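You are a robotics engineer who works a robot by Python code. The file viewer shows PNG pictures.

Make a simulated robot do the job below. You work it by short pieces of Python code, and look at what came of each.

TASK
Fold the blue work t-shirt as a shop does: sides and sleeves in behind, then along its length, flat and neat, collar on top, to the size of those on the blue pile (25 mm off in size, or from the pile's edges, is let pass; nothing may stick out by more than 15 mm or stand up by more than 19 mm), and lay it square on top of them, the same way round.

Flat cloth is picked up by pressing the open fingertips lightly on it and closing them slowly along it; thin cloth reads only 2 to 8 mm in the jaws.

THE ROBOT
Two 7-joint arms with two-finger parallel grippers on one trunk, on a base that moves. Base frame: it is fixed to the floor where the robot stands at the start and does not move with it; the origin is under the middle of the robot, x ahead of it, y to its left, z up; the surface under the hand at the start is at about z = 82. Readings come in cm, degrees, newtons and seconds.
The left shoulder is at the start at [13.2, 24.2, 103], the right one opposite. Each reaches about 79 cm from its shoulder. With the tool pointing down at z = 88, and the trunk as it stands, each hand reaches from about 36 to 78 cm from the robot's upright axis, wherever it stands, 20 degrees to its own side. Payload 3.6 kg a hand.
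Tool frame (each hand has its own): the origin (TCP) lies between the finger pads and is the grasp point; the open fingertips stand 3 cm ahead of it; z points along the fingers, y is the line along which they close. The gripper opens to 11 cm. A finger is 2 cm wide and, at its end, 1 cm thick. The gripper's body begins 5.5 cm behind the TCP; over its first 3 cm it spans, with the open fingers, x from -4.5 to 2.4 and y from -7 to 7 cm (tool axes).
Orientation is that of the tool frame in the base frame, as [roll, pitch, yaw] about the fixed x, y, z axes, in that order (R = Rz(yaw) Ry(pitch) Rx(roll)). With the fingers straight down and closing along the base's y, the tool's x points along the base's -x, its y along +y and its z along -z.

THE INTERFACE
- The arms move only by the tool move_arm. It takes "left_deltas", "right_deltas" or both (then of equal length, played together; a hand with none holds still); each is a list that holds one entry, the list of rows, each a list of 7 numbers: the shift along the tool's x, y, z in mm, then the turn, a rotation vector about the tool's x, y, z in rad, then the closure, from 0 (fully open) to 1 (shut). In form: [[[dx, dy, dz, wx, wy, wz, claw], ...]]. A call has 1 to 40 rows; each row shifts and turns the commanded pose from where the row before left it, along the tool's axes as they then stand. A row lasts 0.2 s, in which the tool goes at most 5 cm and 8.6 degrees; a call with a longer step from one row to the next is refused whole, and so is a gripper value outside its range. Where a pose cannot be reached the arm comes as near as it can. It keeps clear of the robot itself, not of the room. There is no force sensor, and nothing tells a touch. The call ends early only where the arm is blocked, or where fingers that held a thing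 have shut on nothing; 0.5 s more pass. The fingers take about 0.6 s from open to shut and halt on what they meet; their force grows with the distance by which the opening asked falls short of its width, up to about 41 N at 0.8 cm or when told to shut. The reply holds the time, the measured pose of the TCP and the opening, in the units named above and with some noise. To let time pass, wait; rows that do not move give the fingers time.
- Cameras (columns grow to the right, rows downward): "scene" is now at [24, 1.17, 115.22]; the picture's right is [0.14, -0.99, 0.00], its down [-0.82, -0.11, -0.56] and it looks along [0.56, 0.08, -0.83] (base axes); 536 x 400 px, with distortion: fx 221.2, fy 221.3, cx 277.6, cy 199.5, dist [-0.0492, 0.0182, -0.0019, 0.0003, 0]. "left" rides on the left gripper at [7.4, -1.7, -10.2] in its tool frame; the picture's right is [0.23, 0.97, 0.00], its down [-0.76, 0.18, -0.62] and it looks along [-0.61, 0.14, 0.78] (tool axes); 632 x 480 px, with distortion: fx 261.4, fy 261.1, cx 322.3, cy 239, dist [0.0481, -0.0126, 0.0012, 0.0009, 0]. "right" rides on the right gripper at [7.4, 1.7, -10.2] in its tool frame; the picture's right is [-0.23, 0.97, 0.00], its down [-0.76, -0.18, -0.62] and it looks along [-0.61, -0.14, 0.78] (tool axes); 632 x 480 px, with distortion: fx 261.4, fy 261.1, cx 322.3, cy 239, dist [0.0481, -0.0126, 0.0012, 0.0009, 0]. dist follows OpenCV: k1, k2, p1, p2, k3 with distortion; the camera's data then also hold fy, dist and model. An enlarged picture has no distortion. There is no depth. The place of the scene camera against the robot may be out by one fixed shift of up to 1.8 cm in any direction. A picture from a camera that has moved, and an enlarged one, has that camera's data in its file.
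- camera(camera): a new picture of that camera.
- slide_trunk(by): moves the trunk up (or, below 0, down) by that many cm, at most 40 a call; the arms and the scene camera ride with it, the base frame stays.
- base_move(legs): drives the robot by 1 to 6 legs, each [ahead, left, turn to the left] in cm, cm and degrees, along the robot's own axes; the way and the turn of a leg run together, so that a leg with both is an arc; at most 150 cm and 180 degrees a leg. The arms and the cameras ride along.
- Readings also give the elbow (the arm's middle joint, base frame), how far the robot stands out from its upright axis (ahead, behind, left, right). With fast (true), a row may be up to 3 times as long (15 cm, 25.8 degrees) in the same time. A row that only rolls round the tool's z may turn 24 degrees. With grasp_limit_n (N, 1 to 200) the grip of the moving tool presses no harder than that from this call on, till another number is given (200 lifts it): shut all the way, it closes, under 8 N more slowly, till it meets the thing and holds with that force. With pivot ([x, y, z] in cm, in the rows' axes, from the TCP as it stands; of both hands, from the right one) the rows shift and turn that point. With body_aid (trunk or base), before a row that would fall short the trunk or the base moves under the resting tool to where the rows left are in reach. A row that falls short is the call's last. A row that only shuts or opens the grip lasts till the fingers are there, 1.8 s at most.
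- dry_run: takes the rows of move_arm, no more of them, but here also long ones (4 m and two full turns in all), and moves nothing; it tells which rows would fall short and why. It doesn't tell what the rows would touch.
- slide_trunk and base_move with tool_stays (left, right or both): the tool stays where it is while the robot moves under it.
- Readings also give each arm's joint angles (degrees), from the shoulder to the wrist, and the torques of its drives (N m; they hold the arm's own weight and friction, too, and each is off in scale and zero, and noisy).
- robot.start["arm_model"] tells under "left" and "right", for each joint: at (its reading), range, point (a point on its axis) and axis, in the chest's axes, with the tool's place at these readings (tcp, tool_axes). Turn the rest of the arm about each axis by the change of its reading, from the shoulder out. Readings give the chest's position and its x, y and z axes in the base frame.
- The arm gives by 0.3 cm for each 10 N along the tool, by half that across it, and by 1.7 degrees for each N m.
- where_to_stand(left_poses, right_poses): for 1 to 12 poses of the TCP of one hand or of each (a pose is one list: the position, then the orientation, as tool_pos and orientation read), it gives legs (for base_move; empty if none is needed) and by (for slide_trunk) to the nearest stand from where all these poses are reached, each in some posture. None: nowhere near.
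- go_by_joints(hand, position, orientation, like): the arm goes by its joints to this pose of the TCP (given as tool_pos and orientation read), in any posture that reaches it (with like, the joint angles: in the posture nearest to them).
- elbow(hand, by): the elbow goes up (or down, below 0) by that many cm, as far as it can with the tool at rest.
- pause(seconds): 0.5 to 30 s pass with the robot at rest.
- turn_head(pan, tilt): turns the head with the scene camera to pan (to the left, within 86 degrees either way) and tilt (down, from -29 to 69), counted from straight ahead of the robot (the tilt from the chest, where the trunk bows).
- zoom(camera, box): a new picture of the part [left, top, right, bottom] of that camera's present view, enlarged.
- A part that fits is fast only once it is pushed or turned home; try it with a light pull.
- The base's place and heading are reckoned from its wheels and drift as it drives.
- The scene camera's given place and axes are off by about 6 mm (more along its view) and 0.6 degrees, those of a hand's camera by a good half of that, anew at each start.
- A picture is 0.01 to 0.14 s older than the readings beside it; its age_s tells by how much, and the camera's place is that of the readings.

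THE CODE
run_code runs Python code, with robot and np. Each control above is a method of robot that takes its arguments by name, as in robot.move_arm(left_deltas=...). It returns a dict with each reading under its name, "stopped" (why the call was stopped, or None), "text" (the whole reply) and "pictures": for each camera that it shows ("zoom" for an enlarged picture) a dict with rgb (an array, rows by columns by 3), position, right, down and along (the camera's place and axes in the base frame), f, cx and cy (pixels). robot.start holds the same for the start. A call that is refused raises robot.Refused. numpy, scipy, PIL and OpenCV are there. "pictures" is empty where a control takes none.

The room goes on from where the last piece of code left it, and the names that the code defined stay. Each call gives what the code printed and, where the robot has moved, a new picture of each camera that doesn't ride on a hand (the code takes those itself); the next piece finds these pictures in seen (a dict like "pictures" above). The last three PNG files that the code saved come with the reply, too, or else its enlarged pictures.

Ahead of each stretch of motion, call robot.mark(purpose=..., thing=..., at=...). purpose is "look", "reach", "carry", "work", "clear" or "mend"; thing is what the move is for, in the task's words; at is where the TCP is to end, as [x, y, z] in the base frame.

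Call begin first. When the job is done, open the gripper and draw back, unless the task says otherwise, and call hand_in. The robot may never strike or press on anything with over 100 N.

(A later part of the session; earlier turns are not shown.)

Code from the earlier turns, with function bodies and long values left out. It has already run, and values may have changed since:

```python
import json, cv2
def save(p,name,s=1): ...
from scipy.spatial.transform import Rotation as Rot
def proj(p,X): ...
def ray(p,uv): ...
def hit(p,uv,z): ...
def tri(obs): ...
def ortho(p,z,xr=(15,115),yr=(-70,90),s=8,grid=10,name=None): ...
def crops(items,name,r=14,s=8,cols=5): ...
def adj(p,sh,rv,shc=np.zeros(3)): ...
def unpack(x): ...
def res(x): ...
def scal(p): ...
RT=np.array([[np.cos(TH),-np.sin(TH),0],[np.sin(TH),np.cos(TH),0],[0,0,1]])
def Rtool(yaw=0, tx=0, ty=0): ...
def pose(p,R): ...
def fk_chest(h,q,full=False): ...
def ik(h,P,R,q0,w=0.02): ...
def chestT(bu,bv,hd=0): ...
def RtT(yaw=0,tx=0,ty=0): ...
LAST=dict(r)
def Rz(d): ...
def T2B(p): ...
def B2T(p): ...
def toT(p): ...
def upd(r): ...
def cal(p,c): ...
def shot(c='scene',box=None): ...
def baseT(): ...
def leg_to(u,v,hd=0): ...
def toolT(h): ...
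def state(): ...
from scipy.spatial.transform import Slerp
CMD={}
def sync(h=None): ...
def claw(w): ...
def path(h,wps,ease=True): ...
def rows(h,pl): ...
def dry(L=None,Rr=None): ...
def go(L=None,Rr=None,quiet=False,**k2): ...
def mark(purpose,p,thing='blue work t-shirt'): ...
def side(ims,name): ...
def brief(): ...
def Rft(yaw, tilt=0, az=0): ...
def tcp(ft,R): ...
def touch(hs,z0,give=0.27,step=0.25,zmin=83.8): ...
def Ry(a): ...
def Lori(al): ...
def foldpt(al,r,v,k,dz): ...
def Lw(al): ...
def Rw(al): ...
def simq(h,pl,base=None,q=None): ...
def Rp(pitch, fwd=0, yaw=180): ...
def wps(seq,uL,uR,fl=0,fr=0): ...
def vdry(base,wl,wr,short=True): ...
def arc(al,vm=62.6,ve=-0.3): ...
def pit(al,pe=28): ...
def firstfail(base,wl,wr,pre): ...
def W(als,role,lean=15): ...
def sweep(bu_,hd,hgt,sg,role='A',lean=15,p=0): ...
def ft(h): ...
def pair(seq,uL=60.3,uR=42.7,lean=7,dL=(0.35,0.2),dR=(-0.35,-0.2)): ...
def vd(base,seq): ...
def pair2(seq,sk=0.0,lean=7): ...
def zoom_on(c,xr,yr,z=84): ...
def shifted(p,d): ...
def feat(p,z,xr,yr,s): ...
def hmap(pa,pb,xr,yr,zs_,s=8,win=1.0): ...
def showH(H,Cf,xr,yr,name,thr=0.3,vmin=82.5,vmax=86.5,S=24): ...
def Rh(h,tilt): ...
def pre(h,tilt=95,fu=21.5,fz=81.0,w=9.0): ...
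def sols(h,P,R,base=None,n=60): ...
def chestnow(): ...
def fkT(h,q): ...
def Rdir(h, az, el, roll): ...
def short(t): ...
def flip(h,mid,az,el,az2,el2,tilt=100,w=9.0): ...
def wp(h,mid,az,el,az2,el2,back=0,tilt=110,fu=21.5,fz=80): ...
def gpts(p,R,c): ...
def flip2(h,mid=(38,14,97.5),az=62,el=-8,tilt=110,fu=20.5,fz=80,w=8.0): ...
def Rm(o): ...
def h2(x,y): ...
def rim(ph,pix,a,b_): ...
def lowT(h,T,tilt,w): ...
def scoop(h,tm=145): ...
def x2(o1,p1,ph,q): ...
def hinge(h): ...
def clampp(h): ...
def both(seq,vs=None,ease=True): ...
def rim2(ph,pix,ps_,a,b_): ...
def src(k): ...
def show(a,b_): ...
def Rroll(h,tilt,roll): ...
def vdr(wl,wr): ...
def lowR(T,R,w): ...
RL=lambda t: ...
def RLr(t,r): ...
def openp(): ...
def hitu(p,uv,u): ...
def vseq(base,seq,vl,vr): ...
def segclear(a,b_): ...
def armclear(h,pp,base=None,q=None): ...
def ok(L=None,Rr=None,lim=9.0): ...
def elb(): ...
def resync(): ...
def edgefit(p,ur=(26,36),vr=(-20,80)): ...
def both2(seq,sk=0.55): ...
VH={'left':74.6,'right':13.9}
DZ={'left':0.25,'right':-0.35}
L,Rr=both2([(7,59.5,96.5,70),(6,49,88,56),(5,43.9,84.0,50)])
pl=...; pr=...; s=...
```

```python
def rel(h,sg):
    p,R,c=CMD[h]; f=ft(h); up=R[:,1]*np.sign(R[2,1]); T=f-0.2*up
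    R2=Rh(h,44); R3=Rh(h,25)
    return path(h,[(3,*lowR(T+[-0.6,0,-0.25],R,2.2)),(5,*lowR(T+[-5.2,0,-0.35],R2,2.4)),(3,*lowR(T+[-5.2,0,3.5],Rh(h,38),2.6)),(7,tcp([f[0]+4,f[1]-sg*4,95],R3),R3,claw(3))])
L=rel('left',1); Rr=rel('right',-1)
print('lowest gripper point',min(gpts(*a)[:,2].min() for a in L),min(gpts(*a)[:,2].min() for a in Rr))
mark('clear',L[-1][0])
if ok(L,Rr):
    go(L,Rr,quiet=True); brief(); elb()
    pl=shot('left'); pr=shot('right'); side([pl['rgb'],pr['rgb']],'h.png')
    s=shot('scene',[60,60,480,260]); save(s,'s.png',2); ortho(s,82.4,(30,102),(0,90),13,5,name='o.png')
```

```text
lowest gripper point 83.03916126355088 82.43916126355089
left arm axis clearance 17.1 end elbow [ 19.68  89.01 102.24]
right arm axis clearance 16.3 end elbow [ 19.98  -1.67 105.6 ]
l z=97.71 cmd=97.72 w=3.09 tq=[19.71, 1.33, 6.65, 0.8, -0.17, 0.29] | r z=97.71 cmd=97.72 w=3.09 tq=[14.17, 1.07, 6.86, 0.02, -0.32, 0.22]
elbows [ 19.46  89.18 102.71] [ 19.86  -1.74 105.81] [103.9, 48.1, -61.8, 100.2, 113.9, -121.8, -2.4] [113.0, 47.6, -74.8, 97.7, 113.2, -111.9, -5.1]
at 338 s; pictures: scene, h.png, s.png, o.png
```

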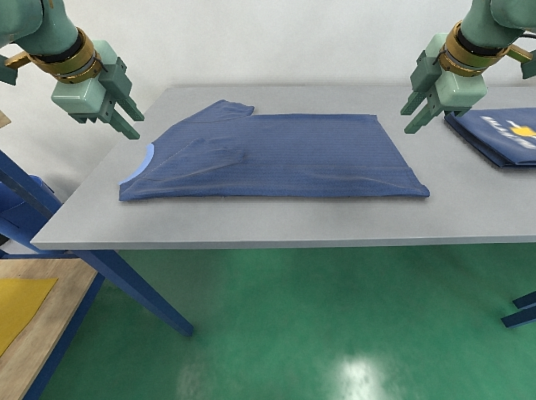

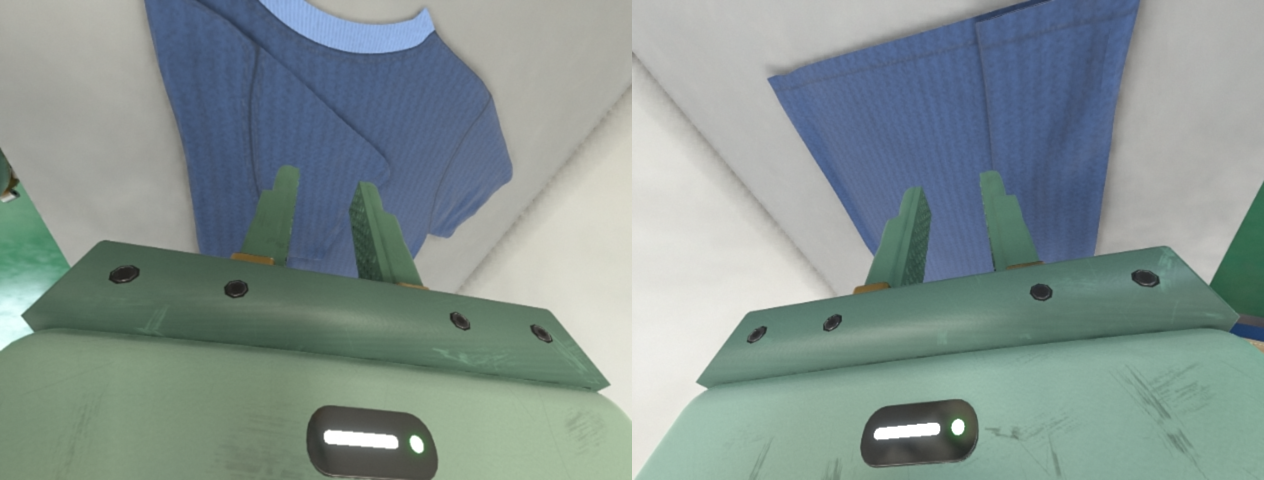

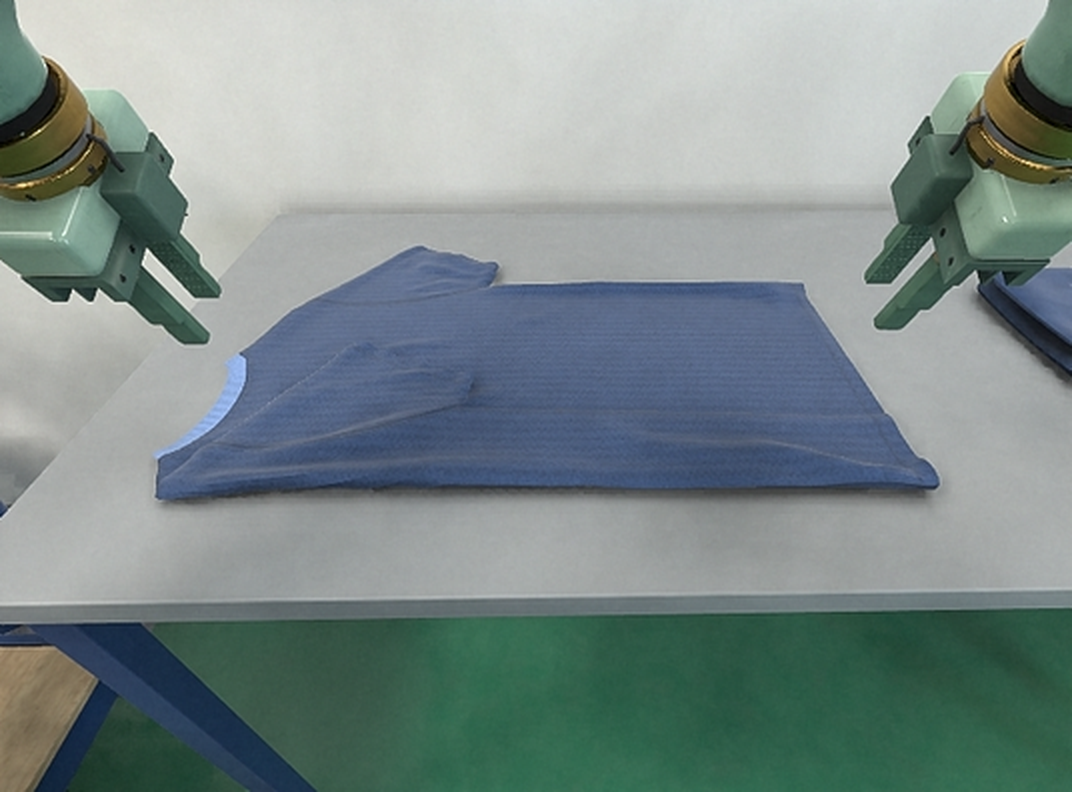

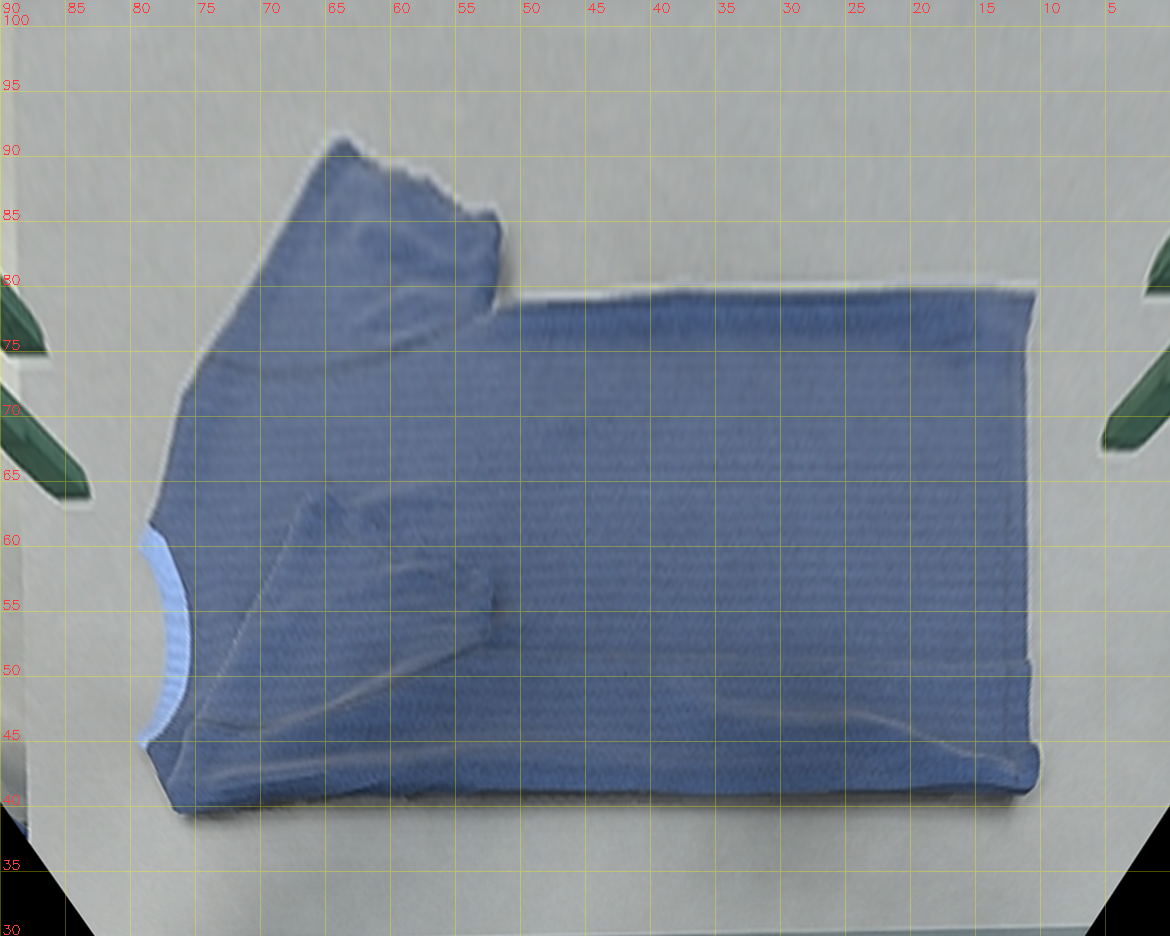

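```python
def vfull(base,wl,wr,n=4,quiet=False):
    "virtual-base dry run of fingertip waypoints, starting from the present poses carried along; plus arm clearance"
    bu,bv,bh=baseT(); Q=Rz(bh-base[2]); o0=np.array([bu,bv,0]); o1=np.array([base[0],base[1],0])
    cv=lambda p,R:(o0+Q@(np.array(p,float)-o1),Q@R)
    t=vdr([cv(*k) for k in wl] if wl else None,[cv(*k) for k in wr] if wr else None)
    info=[]
    for h,w in (('left',wl),('right',wr)):
        if not w: continue
        p,R,c=CMD[h]; prev=(o1+Q.T@(p-o0),Q.T@R); pp=[]
        for f,R2 in w:
            P=tcp(f,R2); sl=Slerp([0,1],Rot.from_matrix([prev[1],R2]))
            for a in np.arange(1,n+1)/n: pp.append((prev[0]+a*(P-prev[0]),sl(a).as_matrix(),0))
            prev=(P,R2)
        c,o=armclear(h,pp,base); q=np.array([k[0] for k in o])
        info.append('%s clr %.1f j4 %.0f..%.0f j5 %.0f..%.0f j6 %.0f..%.0f j7 %.0f..%.0f err %.1f'%(h[0],min(c),q[:,3].min(),q[:,3].max(),q[:,4].min(),q[:,4].max(),q[:,5].min(),q[:,5].max(),q[:,6].min(),q[:,6].max(),max(k[1] for k in o)))
    if not quiet: print(base,t,'\n     ',' | '.join(info))
    return t
for base in ((9,37,0),(8.5,38,-6),(8.3,40,-10)):
    for tl in (6,14):
        wl=[([84,62,92],Rft(250,20,20)),([88.3,61,82.3],Rft(242,tl,62)),([84,61,92],Rft(250,10,30)),([68,61,100],Rft(270,10,0))]
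        wr=[([76,12,92],Rft(90,15,0)),([78.8,12.7,82],Rft(90,0,0)),([75,12.7,88],Rft(90,0,0)),([68,12.7,90.5],Rft(90,10,0))]
        vfull(base,wl,wr)
```

```text
(9, 37, 0) left hand would fall short: row 2.. (row 2: the arm is stretched; short by 5.3 cm and 9.0 degrees) 
      l clr 18.9 j4 14..91 j5 59..151 j6 -163..-108 j7 -76..24 err 4.7 | r clr 18.5 j4 50..100 j5 115..132 j6 -125..-113 j7 -25..3 err 0.0
(9, 37, 0) left hand would fall short: row 2.. (row 2: the arm is stretched; short by 4.4 cm and 6.0 degrees) 
      l clr 12.2 j4 3..91 j5 56..163 j6 -163..-56 j7 -171..-10 err 110.4 | r clr 18.5 j4 50..100 j5 115..132 j6 -125..-113 j7 -25..3 err 0.0
(8.5, 38, -6) left hand would fall short: row 2.. (row 2: the arm is stretched; short by 3.2 cm and 5.0 degrees) 
      l clr 18.4 j4 12..97 j5 63..153 j6 -163..-109 j7 -74..25 err 2.9 | r clr 18.7 j4 25..92 j5 114..128 j6 -127..-113 j7 -39..-1 err 0.0
(8.5, 38, -6) left hand would fall short: row 2 (row 2: the arm is stretched; short by 1.9 cm and 3.0 degrees) 
      l clr 0.0 j4 3..92 j5 69..163 j6 -163..-75 j7 -171..-10 err 120.1 | r clr 18.7 j4 25..92 j5 114..128 j6 -127..-113 j7 -39..-1 err 0.0
(8.3, 40, -10) left hand would fall short: row 2 (row 2: the arm is stretched; short by 1.7 cm and 3.0 degrees) | right hand would fall short: row 2.. (row 2: the arm is stretched; short by 1.8 cm and 3.0 degrees) 
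      l clr 11.9 j4 3..93 j5 68..163 j6 -163..-53 j7 -171..-9 err 103.8 | r clr 14.6 j4 16..91 j5 77..131 j6 -163..-112 j7 -45..16 err 1.5
(8.3, 40, -10) left hand would fall short: row 2 (row 2: the arm is stretched; short by 0.4 cm and 0.0 degrees) | right hand would fall short: row 2.. (row 2: the arm is stretched; short by 1.8 cm and 3.0 degrees) 
      l clr 11.6 j4 3..93 j5 86..163 j6 -155..-76 j7 -171..-9 err 113.9 | r clr 14.6 j4 16..91 j5 77..131 j6 -163..-112 j7 -45..16 err 1.5
at 338 s; pictures: scene
```

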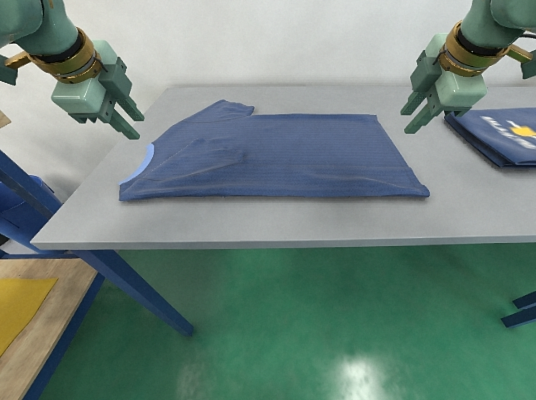

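```python
def poseB(f,R):
    return [float(x) for x in T2B(tcp(f,R))]+[float(x) for x in Rot.from_matrix(RT@R).as_euler('xyz',degrees=True)]
t=robot.where_to_stand(left_poses=[poseB([88.3,61,82.3],Rft(242,6,62))],right_poses=[poseB([78.8,12.7,82],Rft(90,0,0))]); print(t['text'])
print(robot.dry_run(left_deltas=[rows('left',[(tcp([88.3-25.3,61+6.5,82.3],Rft(242,6,62)),Rft(242,6,62),.5)])])['text'])
q=zoom_on('scene',(72,96),(46,72),82.5); save(q,'s.png',2)
ql=zoom_on('left',(72,96),(46,76),82.5); qr=zoom_on('right',(70,84),(8,30),82.5); side([ql['rgb'],qr['rgb']],'h.png')
```

```text
legs: None
by: None
left hand would fall short: row 1 (row 1: the arm is stretched; short by 4.4 cm and 7.0 degrees; no clear posture reaches the last pose from here; it does with the base 10.0 cm ahead and 0.0 to the left; with body_aid the robot looks for a place from which the rows are in reach)
at 338 s; pictures: scene, s.png, h.png
```

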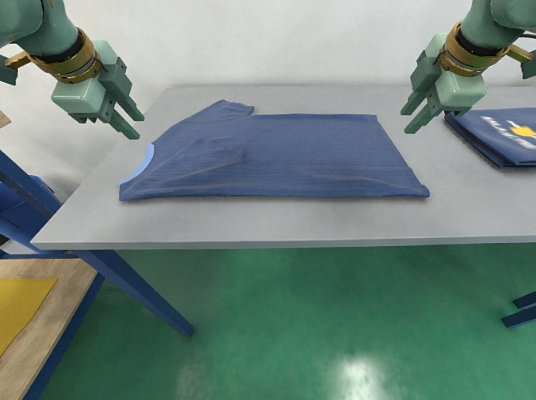

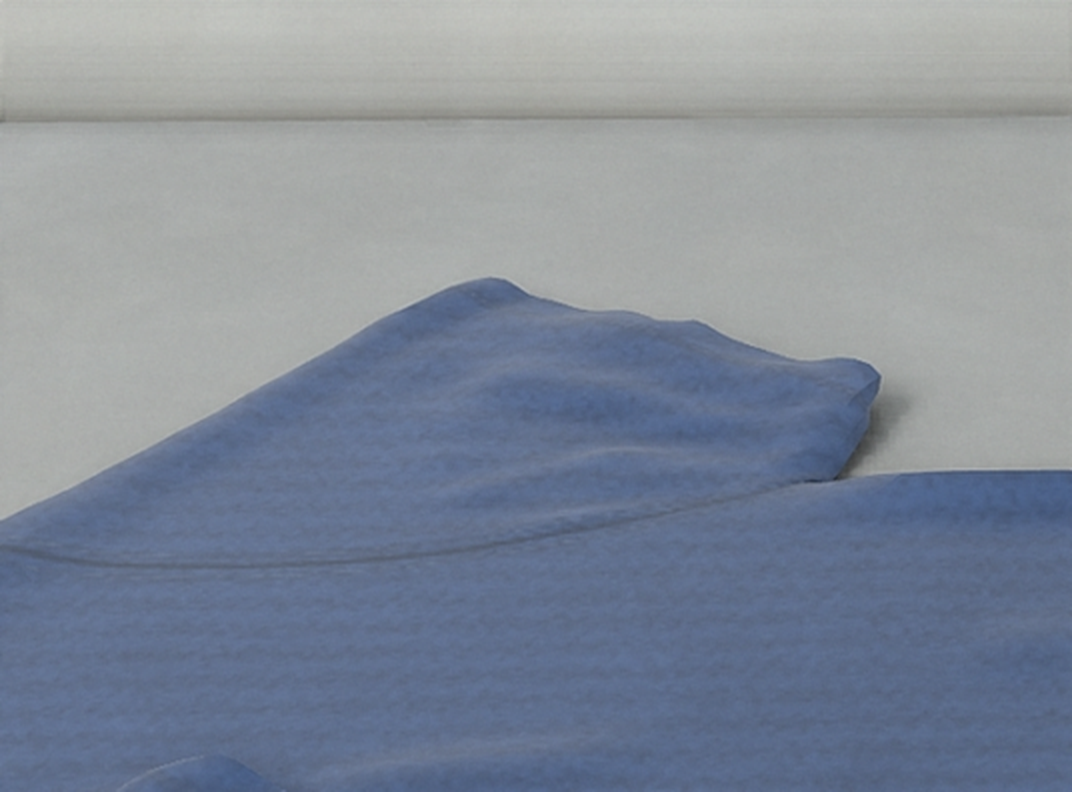

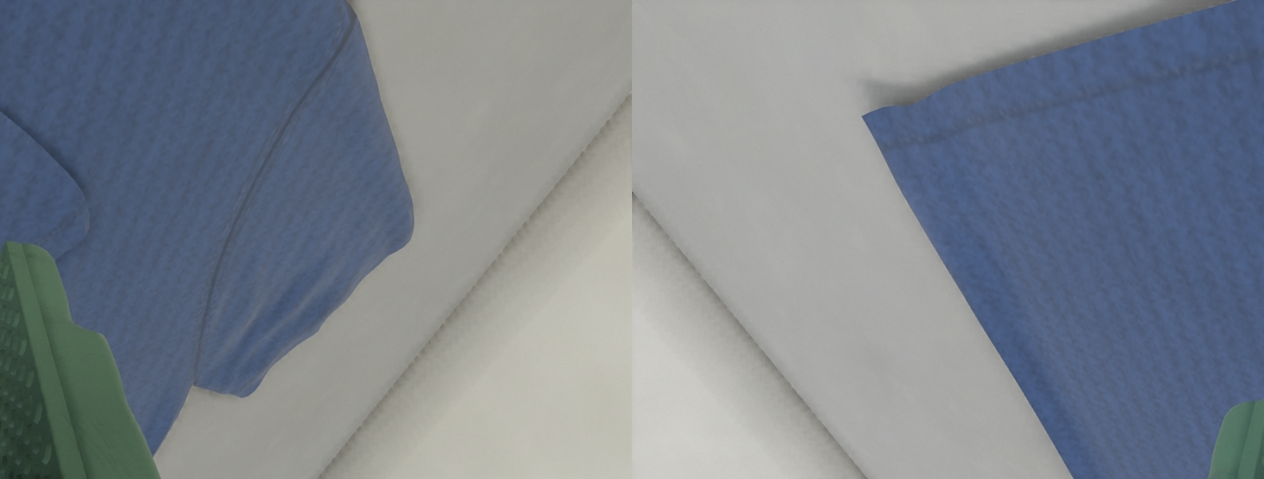

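```python
qs=zoom_on('scene',(70,84),(6,30),82.5); save(qs,'z.png',2)
print('cuff lower corner',tri([(q,h2(880,376)),(ql,np.array([245,397.]))]))
print('armpit',tri([(q,h2(835,480)),(ql,np.array([193,385.]))]))
print('cuff top',tri([(q,h2(492,277)),(ql,np.array([412,237.]))]))
print('hem corner',tri([(s,h2(804,284)),(qr,np.array([862-632,116.]))]))
```

```text
cuff lower corner (array([86.39, 51.46, 82.02]), [array([ 0.6, -8. ]), array([-5. , -3.5])])
armpit (array([81.35, 52.4 , 81.11]), [array([ 0.6, -4.8]), array([-2.9, -2.2])])
cuff top (array([94.62, 64.18, 81.43]), [array([ 0. , -6.5]), array([-5.1, -2.8])])
hem corner (array([77.49, 10.79, 82.75]), [array([0.3, 1.5]), array([-6.6,  5.6])])
at 338 s; pictures: z.png
```

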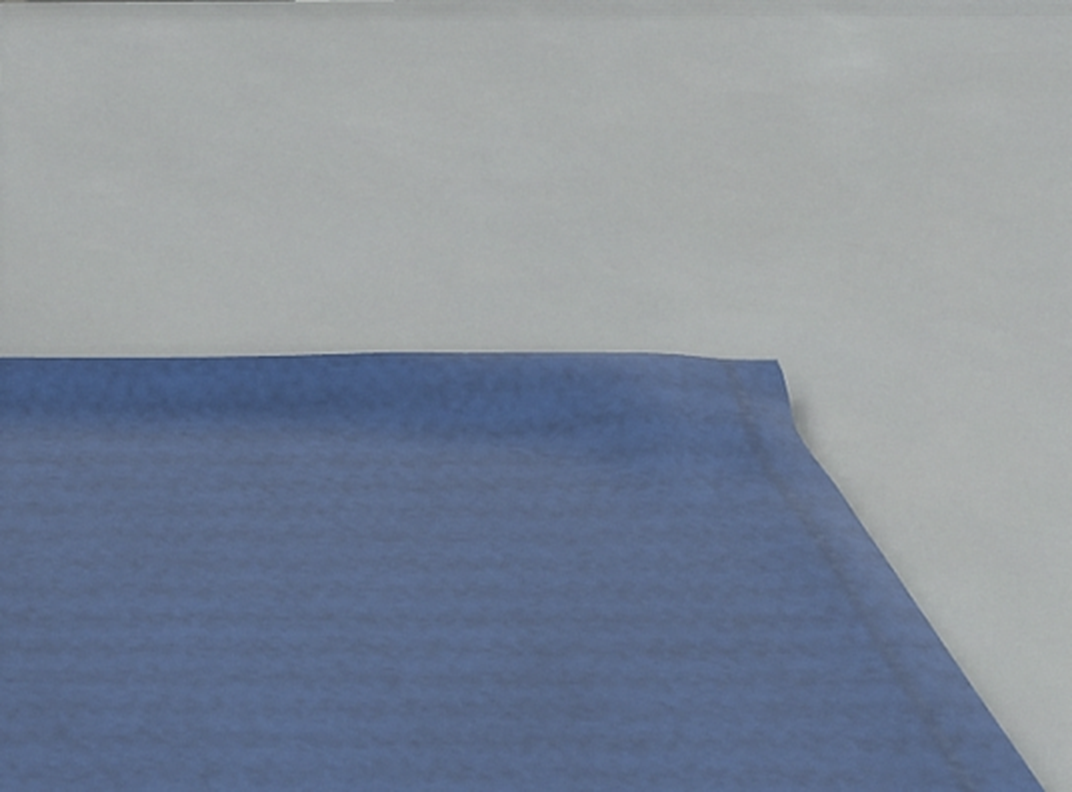

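```python
for base in ((8.7,39,-15),(8.7,42,-15),(8.7,42,-18),(8.0,42,-18),(8.7,44,-20)):
    wl=[([82,62,92],Rft(250,20,20)),([88.0,61,82.3],Rft(242,8,45)),([84,61,92],Rft(250,10,30)),([68,61,100],Rft(270,10,0))]
    wr=[([72,12,92],Rft(90,20,0)),([76.4,12.7,82],Rft(90,9,0)),([73,12.7,88],Rft(90,6,0)),([68,12.7,90.5],Rft(90,10,0))]
    vfull(base,wl,wr)
```

```text
(8.7, 39, -15) every row is in reach 
      l clr 17.9 j4 41..105 j5 98..153 j6 -144..-120 j7 -59..22 err 0.0 | r clr 19.3 j4 43..94 j5 108..124 j6 -120..-106 j7 -34..-6 err 0.0
(8.7, 42, -15) every row is in reach 
      l clr 17.9 j4 40..105 j5 98..153 j6 -142..-120 j7 -57..25 err 0.0 | r clr 19.3 j4 43..94 j5 107..124 j6 -120..-106 j7 -37..-8 err 0.0
(8.7, 42, -18) every row is in reach 
      l clr 17.6 j4 47..108 j5 102..155 j6 -143..-122 j7 -53..27 err 0.0 | r clr 20.0 j4 31..93 j5 106..122 j6 -120..-104 j7 -44..-8 err 0.0
(8.0, 42, -18) every row is in reach 
      l clr 17.9 j4 43..106 j5 100..154 j6 -144..-120 j7 -56..26 err 0.0 | r clr 20.4 j4 21..93 j5 105..121 j6 -121..-102 j7 -50..-8 err 0.0
(8.7, 44, -20) every row is in reach 
      l clr 17.4 j4 51..109 j5 103..155 j6 -143..-123 j7 -49..29 err 0.0 | r clr 20.5 j4 3..93 j5 104..114 j6 -111..-100 j7 -131..-9 err 35.3
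at 338 s; pictures: scene
```

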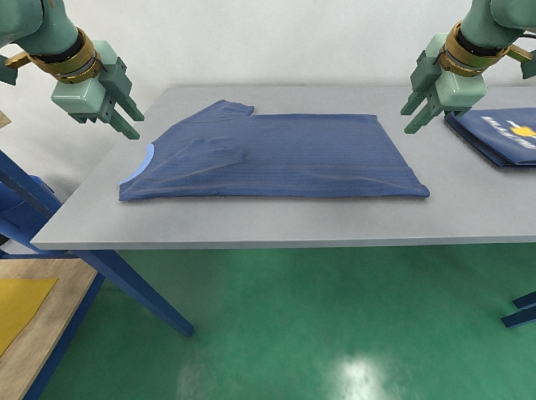

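```python
mark('reach',[88,61,86],'far sleeve and hem corner of the blue work t-shirt')
r=upd(robot.base_move(legs=[leg_to(8.2,40,-15)])); resync(); print(r['stopped'],baseT(),ft('left'),ft('right'))
RLp=Rft(242,6,55); RRp=Rft(90,5,0)
L=path('left',[(8,tcp([85.5,61.5,89],Rft(245,10,35)),Rft(245,10,35),claw(3.2)),(4,tcp([88.0,61,85.0],RLp),RLp,claw(3.2))])
Rr=path('right',[(8,tcp([74.5,11.5,89],Rft(88,10,0)),Rft(88,10,0),claw(3.2)),(4,tcp([76.2,12.9,85.0],RRp),RRp,claw(3.2))])
if ok(L,Rr):
    go(L,Rr,quiet=True); brief(); elb()
    pl=shot('left'); pr=shot('right'); side([pl['rgb'],pr['rgb']],'h.png')
    s=shot('scene'); save(s,'s.png',2)
    side([ortho(pl,82.5,(76,98),(48,74),24,2),ortho(pr,82.5,(64,86),(2,28),24,2)],'o.png')
```

```text
None (np.float64(8.02094378185563), np.float64(39.99400156083799), np.float64(-14.899999999999997)) [76.74 49.57 95.01] [64.03 -1.58 95.04]
left arm axis clearance 20.1 end elbow [ 58.27  63.14 103.09]
right arm axis clearance 21.1 end elbow [ 45.66   9.33 104.16]
l z=87.95 cmd=87.98 w=3.09 tq=[25.73, 1.0, 2.61, 2.56, -0.04, 0.24] | r z=87.98 cmd=87.99 w=3.09 tq=[18.89, 0.83, 2.52, 2.36, -0.08, 0.26]
elbows [ 58.24  63.43 102.98] [ 45.59   8.83 103.99] [105.3, 26.1, -60.6, 27.9, 99.7, -121.4, -63.3] [108.5, -1.8, -75.0, 27.9, 112.5, -112.6, -39.5]
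at 346 s; pictures: scene, h.png, s.png, o.png
```

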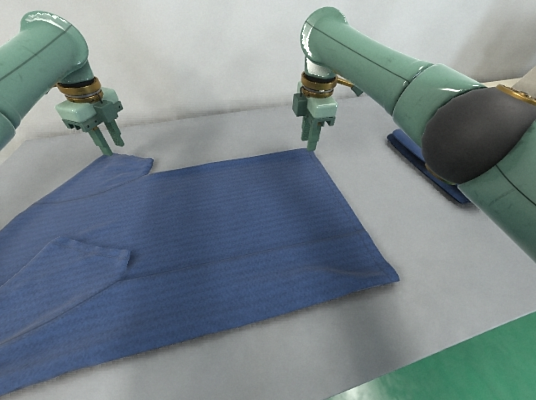

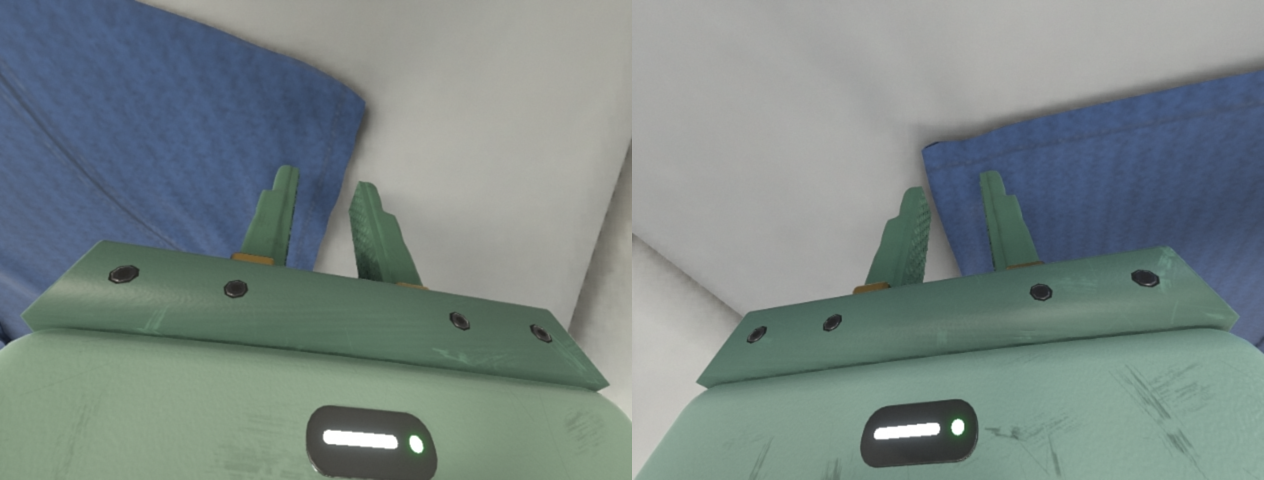

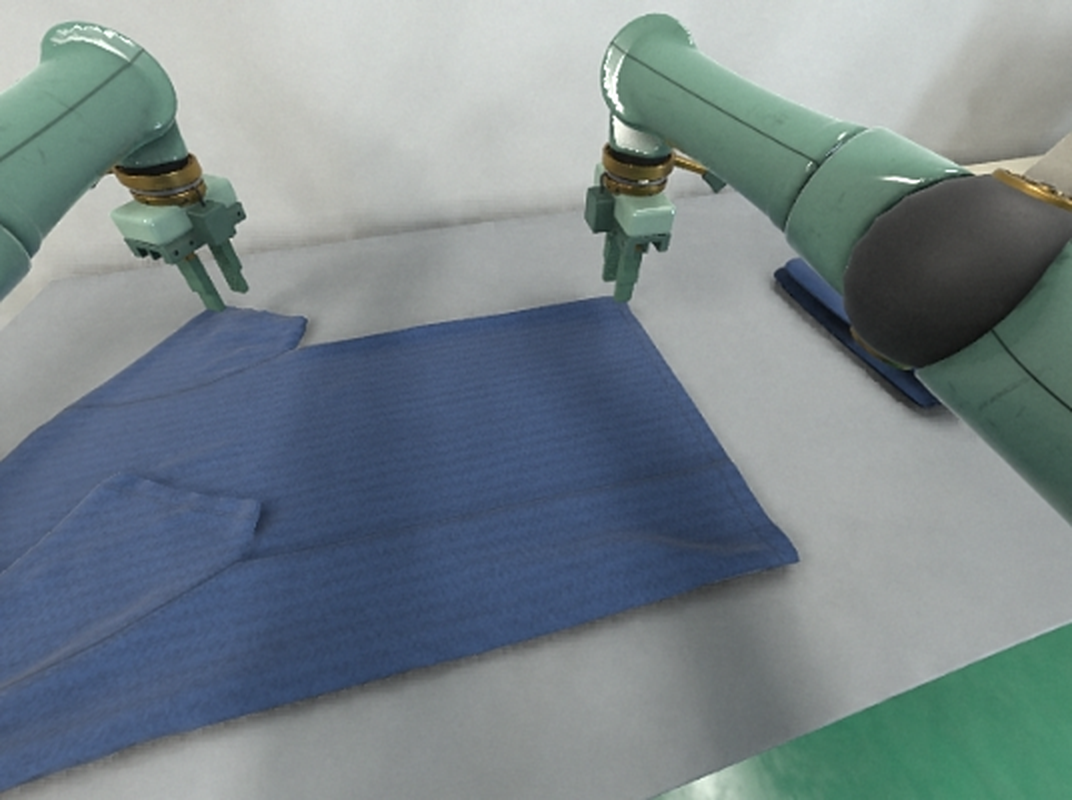

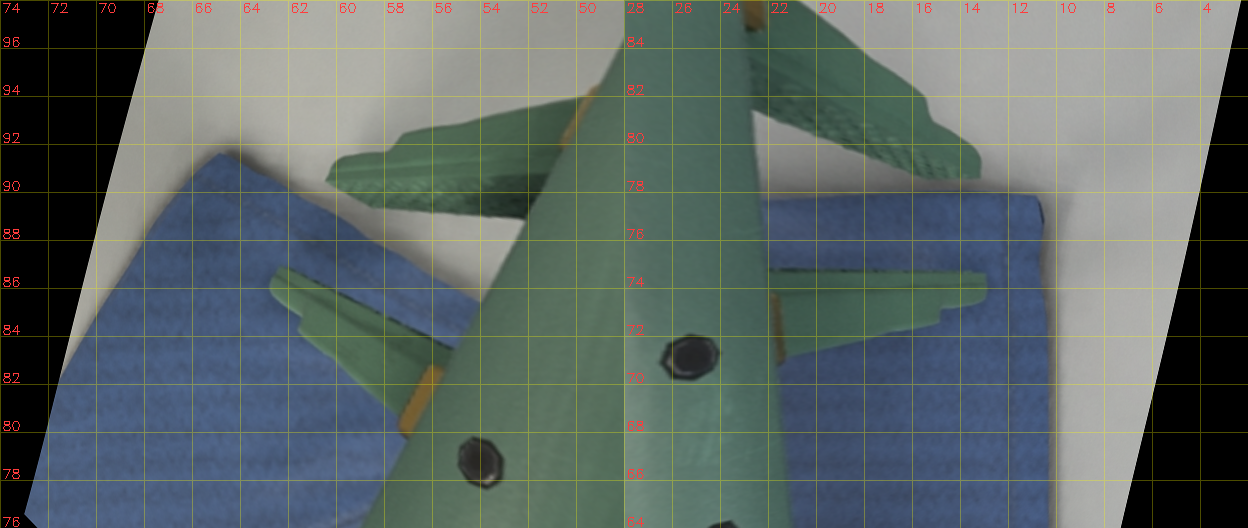

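```python
RLp=Rft(240,8,57); RRp=Rft(90,5,0)
a=tcp([89.1,62.3,82.3],RLp); b_=tcp([77.1,12.6,82],RRp)
L=path('left',[(4,[a[0],a[1],85.6],RLp,None)]); Rr=path('right',[(4,[b_[0],b_[1],85.2],RRp,None)])
L2=L+[(np.array([a[0],a[1],84.7]),RLp,L[-1][2])]; R2=Rr+[(np.array([b_[0],b_[1],84.3]),RRp,Rr[-1][2])]
if ok(L2,R2):
    go(L,Rr,quiet=True); brief()
    touch({'left':(a[0],a[1]),'right':(b_[0],b_[1])},{'left':85.3,'right':84.85},give=0.25,step=0.22,zmin=84.1); elb()
    pl=shot('left',[200,100,460,295]); pr=shot('right',[172,100,432,295]); side([pl['rgb'],pr['rgb']],'h.png')
```

```text
left arm axis clearance 21.1 end elbow [ 58.42  59.8  103.3 ]
right arm axis clearance 21.1 end elbow [ 45.91  12.88 103.14]
l z=85.67 cmd=85.60 w=3.09 tq=[26.41, 0.72, 1.58, 2.62, -0.03, 0.22] | r z=85.12 cmd=85.20 w=3.09 tq=[19.09, 0.04, 1.18, 2.34, 0.01, 0.19]
l z=85.39 cmd=85.30 w=3.09 tq=[26.05, -0.19, 1.38, 2.13, -0.08, 0.29] | r z=84.97 cmd=84.85 w=3.09 tq=[17.9, 0.19, 1.29, 1.47, 0.06, 0.25]
l z=85.36 cmd=85.08 w=3.07 tq=[22.62, -0.32, 1.29, 1.62, 0.07, 0.22] | r z=84.94 cmd=84.63 w=3.07 tq=[14.28, -0.01, 0.25, 0.96, 0.08, -0.16]
elbows [ 58.41  60.14 103.4 ] [ 45.91  12.98 103.5 ] [106.4, 20.3, -63.0, 12.8, 92.2, -110.1, -78.5] [107.6, -9.5, -74.9, 10.7, 107.8, -105.4, -52.1]
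at 348 s; pictures: scene, h.png
```

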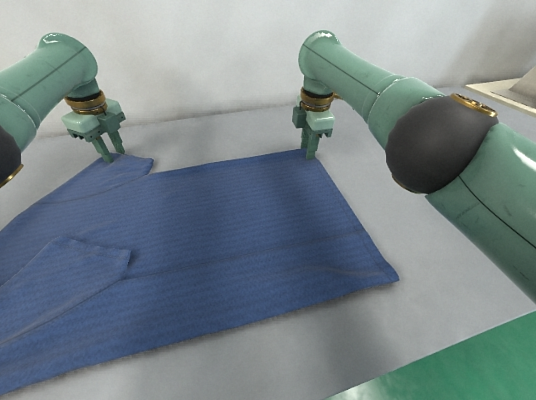

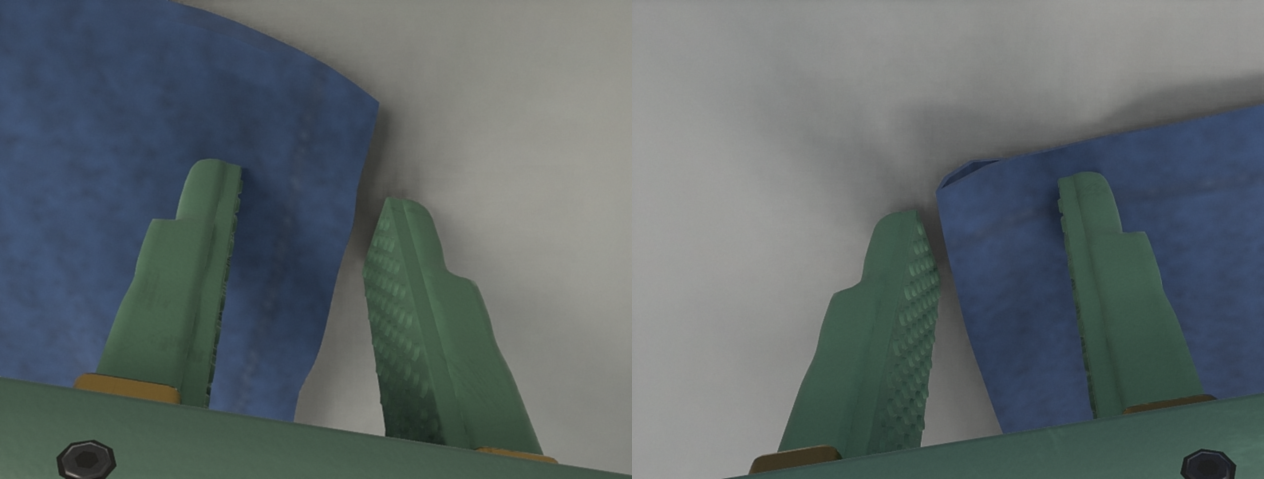

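```python
mark('work',[87.9,63,85],'far sleeve and hem corner of the blue work t-shirt')
n_=np.array([0.866,-0.5,0]); R2=Rft(90,2,0)
L=path('left',[(8,CMD['left'][0]-1.4*n_+[0,0,0.03],None,claw(0.3))],ease=False); Rr=path('right',[(8,tcp(ft('right')+[-1.4,0,0.0],R2),R2,claw(0.3))],ease=False)
L.append((L[-1][0],L[-1][1],1.0)); Rr.append((Rr[-1][0],Rr[-1][1],1.0))
if ok(L,Rr):
    go(L,Rr,quiet=True); brief(); print(ft('left'),ft('right'))
    pl=shot('left',[200,100,460,295]); pr=shot('right',[172,100,432,295]); side([pl['rgb'],pr['rgb']],'h.png')
    s=shot('scene'); ortho(s,82.4,(30,102),(0,90),13,5,name='o.png')
```

```text
left arm axis clearance 19.0 end elbow [ 57.83  65.24 101.04]
right arm axis clearance 21.2 end elbow [ 45.85  12.89 103.36]
l z=85.39 cmd=85.11 w=0.21 tq=[20.13, 1.7, 2.43, 1.39, 0.04, 0.05] | r z=84.80 cmd=84.64 w=0.25 tq=[17.0, 0.75, 0.89, 2.12, 0.02, 0.15]
[87.89 63.   82.14] [75.7  12.6  81.64]
at 351 s; pictures: scene, h.png, o.png
```

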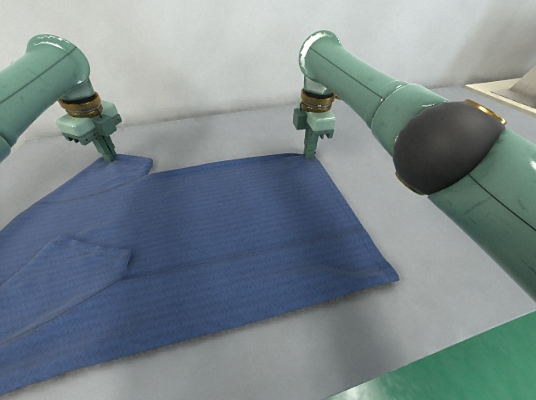

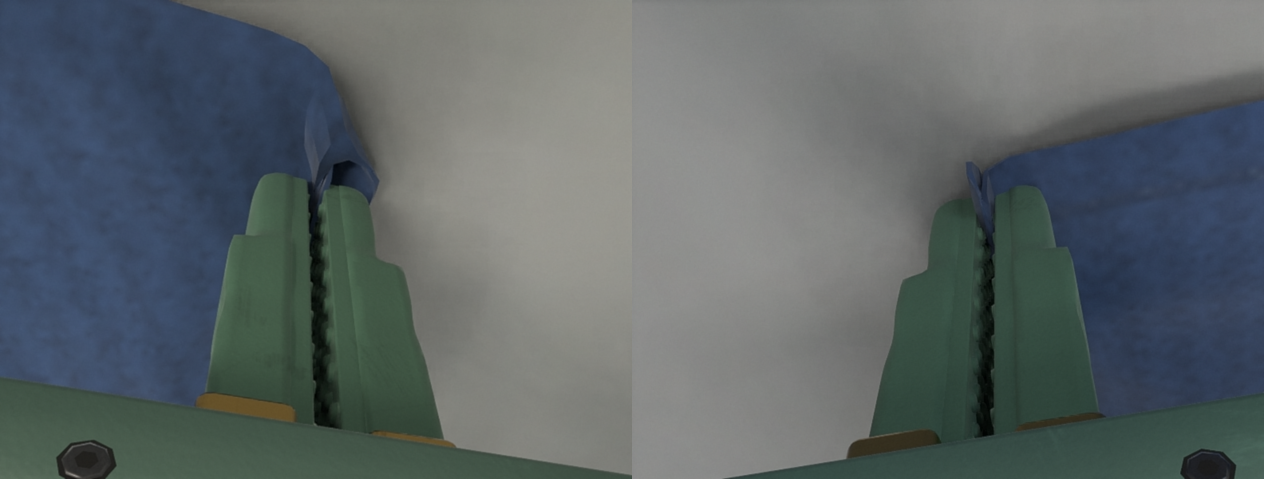

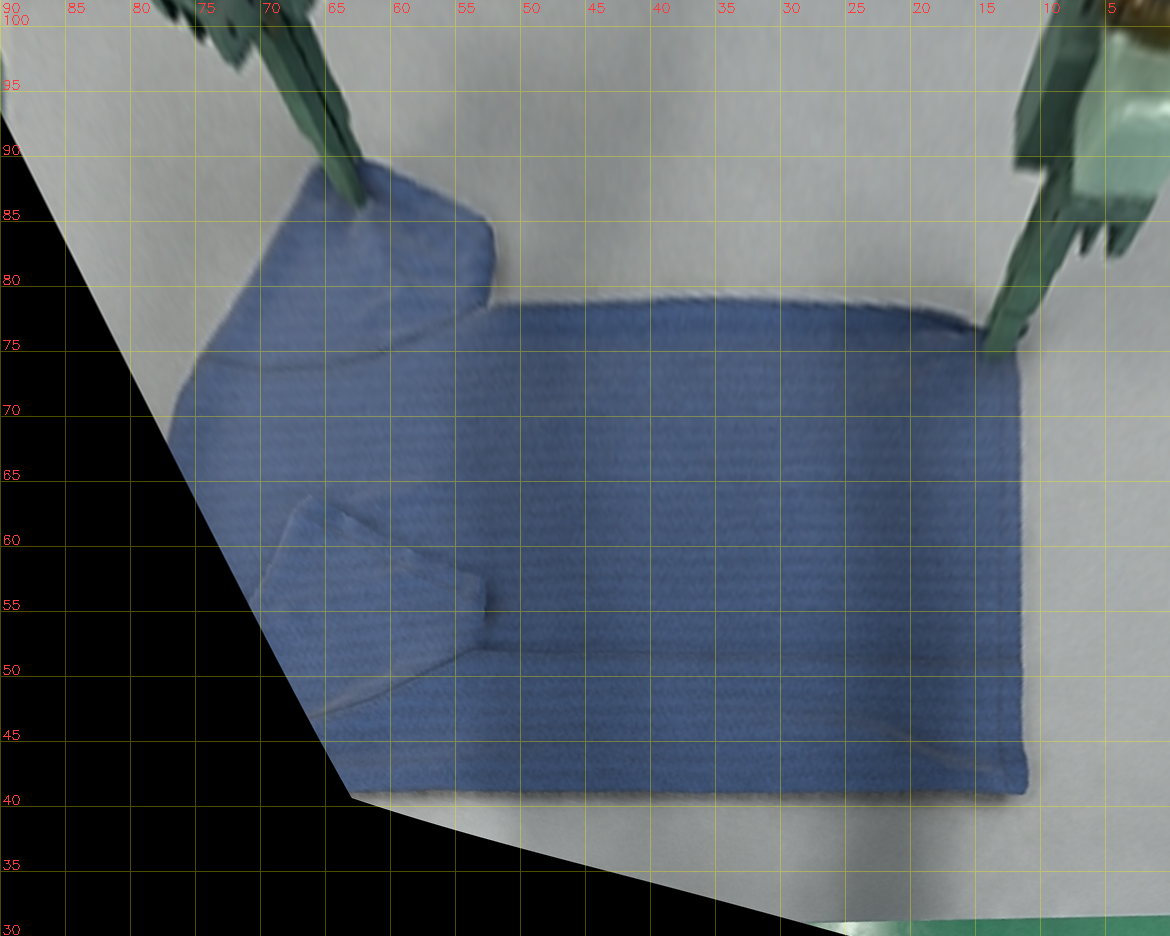

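```python
c0=np.array([0.5,0.866,0]); R0L=Rft(240)
def Lori(al):
    be=np.interp(al,[0,90,180],[0,85,135])
    R=Ry(-al)@Rot.from_rotvec(c0*np.radians(be)).as_matrix()@R0L
    return R
def foldpt(al,u0,r,v,k,dz):
    a=np.radians(al); return np.array([u0+r*np.cos(a),v,82.3+dz+k*r*np.sin(a)+1.6*al/180])
def Lw(al): R=Lori(al); return tcp(foldpt(al,68.3,19.5,63.0,0.88,0.1),R),R
def Rw(al): R=Rft(90,np.interp(al,[0,45,90,180],[2,-3,5,45]),0); return tcp(foldpt(al,68.5,7.2,12.6,0.92,-0.4),R),R
for al in (0,45,90,135,180): print(al,Lori(al)[:,2],Lori(al)[:,0])
als=[18,38,58,78,98,112]
L=path('left',[(3,*Lw(a),1.0) for a in als]); Rr=path('right',[(3,*Rw(a),1.0) for a in als])
mark('work',[46.5,62,86],'far side and sleeve of the blue work t-shirt')
if ok(L,Rr):
    go(L,Rr,quiet=True); brief(); elb()
    pl=shot('left'); pr=shot('right'); side([pl['rgb'],pr['rgb']],'h.png')
    s=shot('scene'); save(s,'s.png',2)
```

```text
0 [ 0.  0. -1.] [0.5  0.87 0.  ]
45 [ 0.11  0.34 -0.94] [0.35 0.87 0.35]
90 [ 0.09  0.5  -0.86] [-0.    0.87  0.5 ]
135 [ 0.33  0.47 -0.82] [-0.35  0.87  0.35]
180 [ 0.61  0.35 -0.71] [-0.5   0.87 -0.  ]
right hand would fall short: row 2 (row 2: the arm is stretched; short by 0.8 cm and 1.0 degrees; another posture of the arm reaches the last pose; with body_aid the robot looks for a place from which the rows are in reach)
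left arm axis clearance 20.1 end elbow [ 46.52  79.26 118.12]
right arm axis clearance 21.5 end elbow [-0.21  0.46 78.51]
at 351 s; pictures: scene
```

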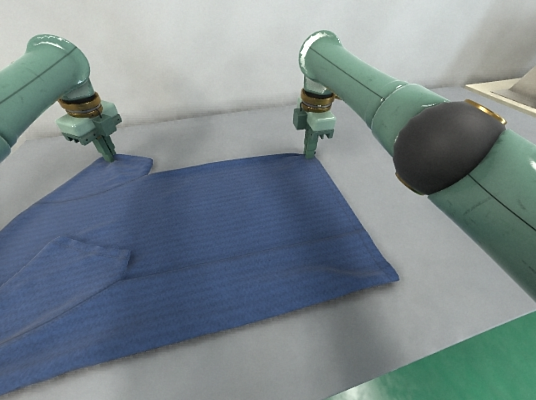

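```python
def Rw(al): R=Rft(90,np.interp(al,[0,18,45,90,180],[2,3.5,3,8,45]),0); return tcp(foldpt(al,68.5,7.2,12.6,0.92,-0.4),R),R
Rr=path('right',[(3,*Rw(a),1.0) for a in als])
if ok(L,Rr):
    go(L,Rr,quiet=True); brief(); elb()
    pl=shot('left'); pr=shot('right'); side([pl['rgb'],pr['rgb']],'h.png')
    s=shot('scene'); save(s,'s.png',2)
```

```text
left arm axis clearance 20.1 end elbow [ 46.52  79.26 118.12]
right arm axis clearance 16.1 end elbow [39.45 -5.43 99.27]
l z=101.83 cmd=101.84 w=0.21 tq=[12.96, -7.15, 5.04, -2.27, -0.1, -0.23] | r z=91.89 cmd=91.91 w=0.25 tq=[16.85, 0.59, 6.56, 2.08, -0.09, -0.01]
elbows [ 45.63  78.82 120.01] [39.34 -5.43 99.6 ] [164.3, 51.8, -127.4, 122.9, 153.7, -137.7, 40.9] [97.8, 26.5, -63.3, 93.5, 113.1, -125.7, -1.3]
at 356 s; pictures: scene, h.png, s.png
```

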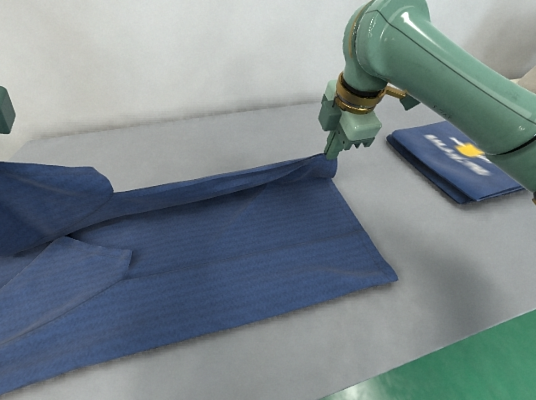

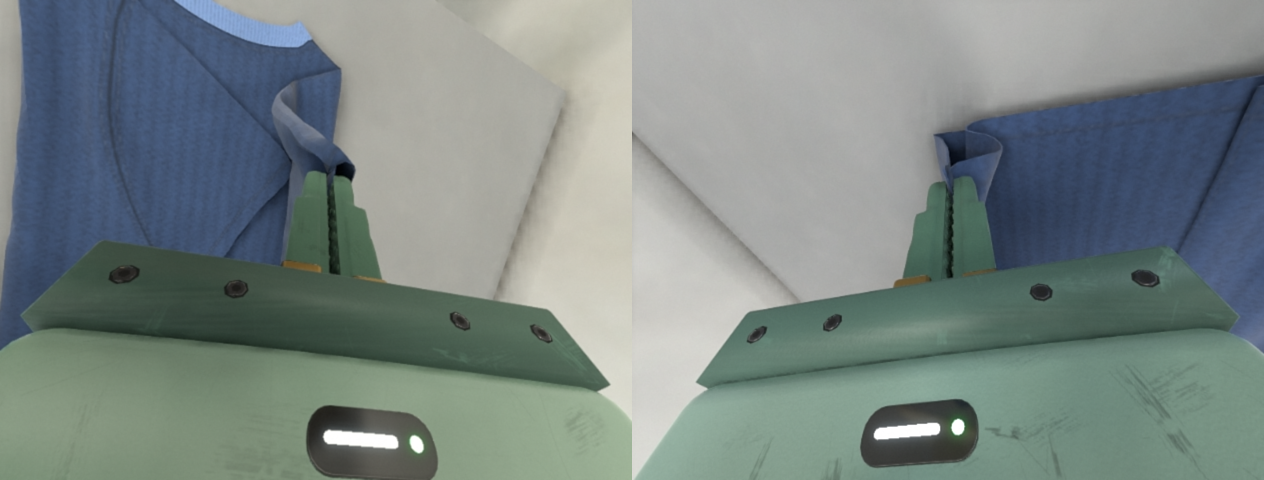

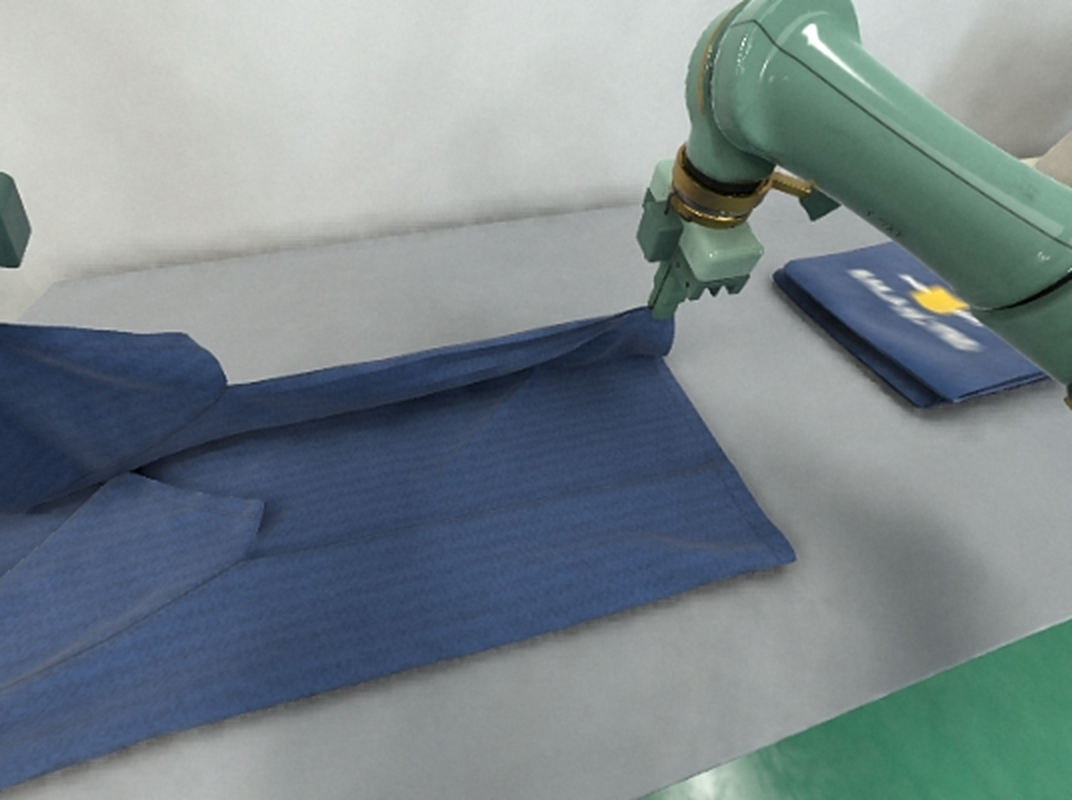

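```python
f0={h:ft(h).copy() for h in CMD}
r=upd(robot.base_move(legs=[leg_to(-10,42,0)],tool_stays='both')); resync(); print(r['stopped'],baseT(),[ft(h)-f0[h] for h in CMD]); elb()
als=[130,146,161]
L=path('left',[(3,*Lw(a),1.0) for a in als]); Rr=path('right',[(3,*Rw(a),1.0) for a in als])
if ok(L,Rr):
    go(L,Rr,quiet=True); brief(); elb()
    pl=shot('left'); pr=shot('right'); side([pl['rgb'],pr['rgb']],'h.png')
    s=shot('scene',[50,60,480,280]); save(s,'s.png',2); ortho(s,82.8,(30,80),(0,90),13,5,name='o.png')
```

```text
None (np.float64(-10.112995626584004), np.float64(42.082982539937596), np.float64(1.7763568394002505e-15)) [array([-0.18, -0.06, -0.07]), array([-0.2 ,  0.05, -0.07])]
elbows [ 32.55  68.21 113.5 ] [ 32.23   6.43 101.21] [128.8, 9.2, -102.1, 50.0, 127.5, -132.3, 0.1] [101.1, 25.3, -53.7, 50.8, 96.0, -115.9, -34.6]
left arm axis clearance 24.3 end elbow [ 29.21  80.28 113.1 ]
right arm axis clearance 13.3 end elbow [25.33 -2.48 94.16]
l z=91.69 cmd=91.72 w=0.21 tq=[19.72, -0.9, 6.26, -1.31, -0.25, -0.22] | r z=87.84 cmd=87.88 w=0.25 tq=[15.08, 3.05, 6.55, 2.3, -0.25, 0.37]
elbows [ 29.19  80.14 113.38] [25.26 -2.52 94.1 ] [132.0, 31.7, -112.1, 113.0, 107.9, -114.4, 52.4] [81.8, 44.4, -50.9, 93.2, 77.5, -95.9, -23.9]
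at 362 s; pictures: scene, h.png, s.png, o.png
```

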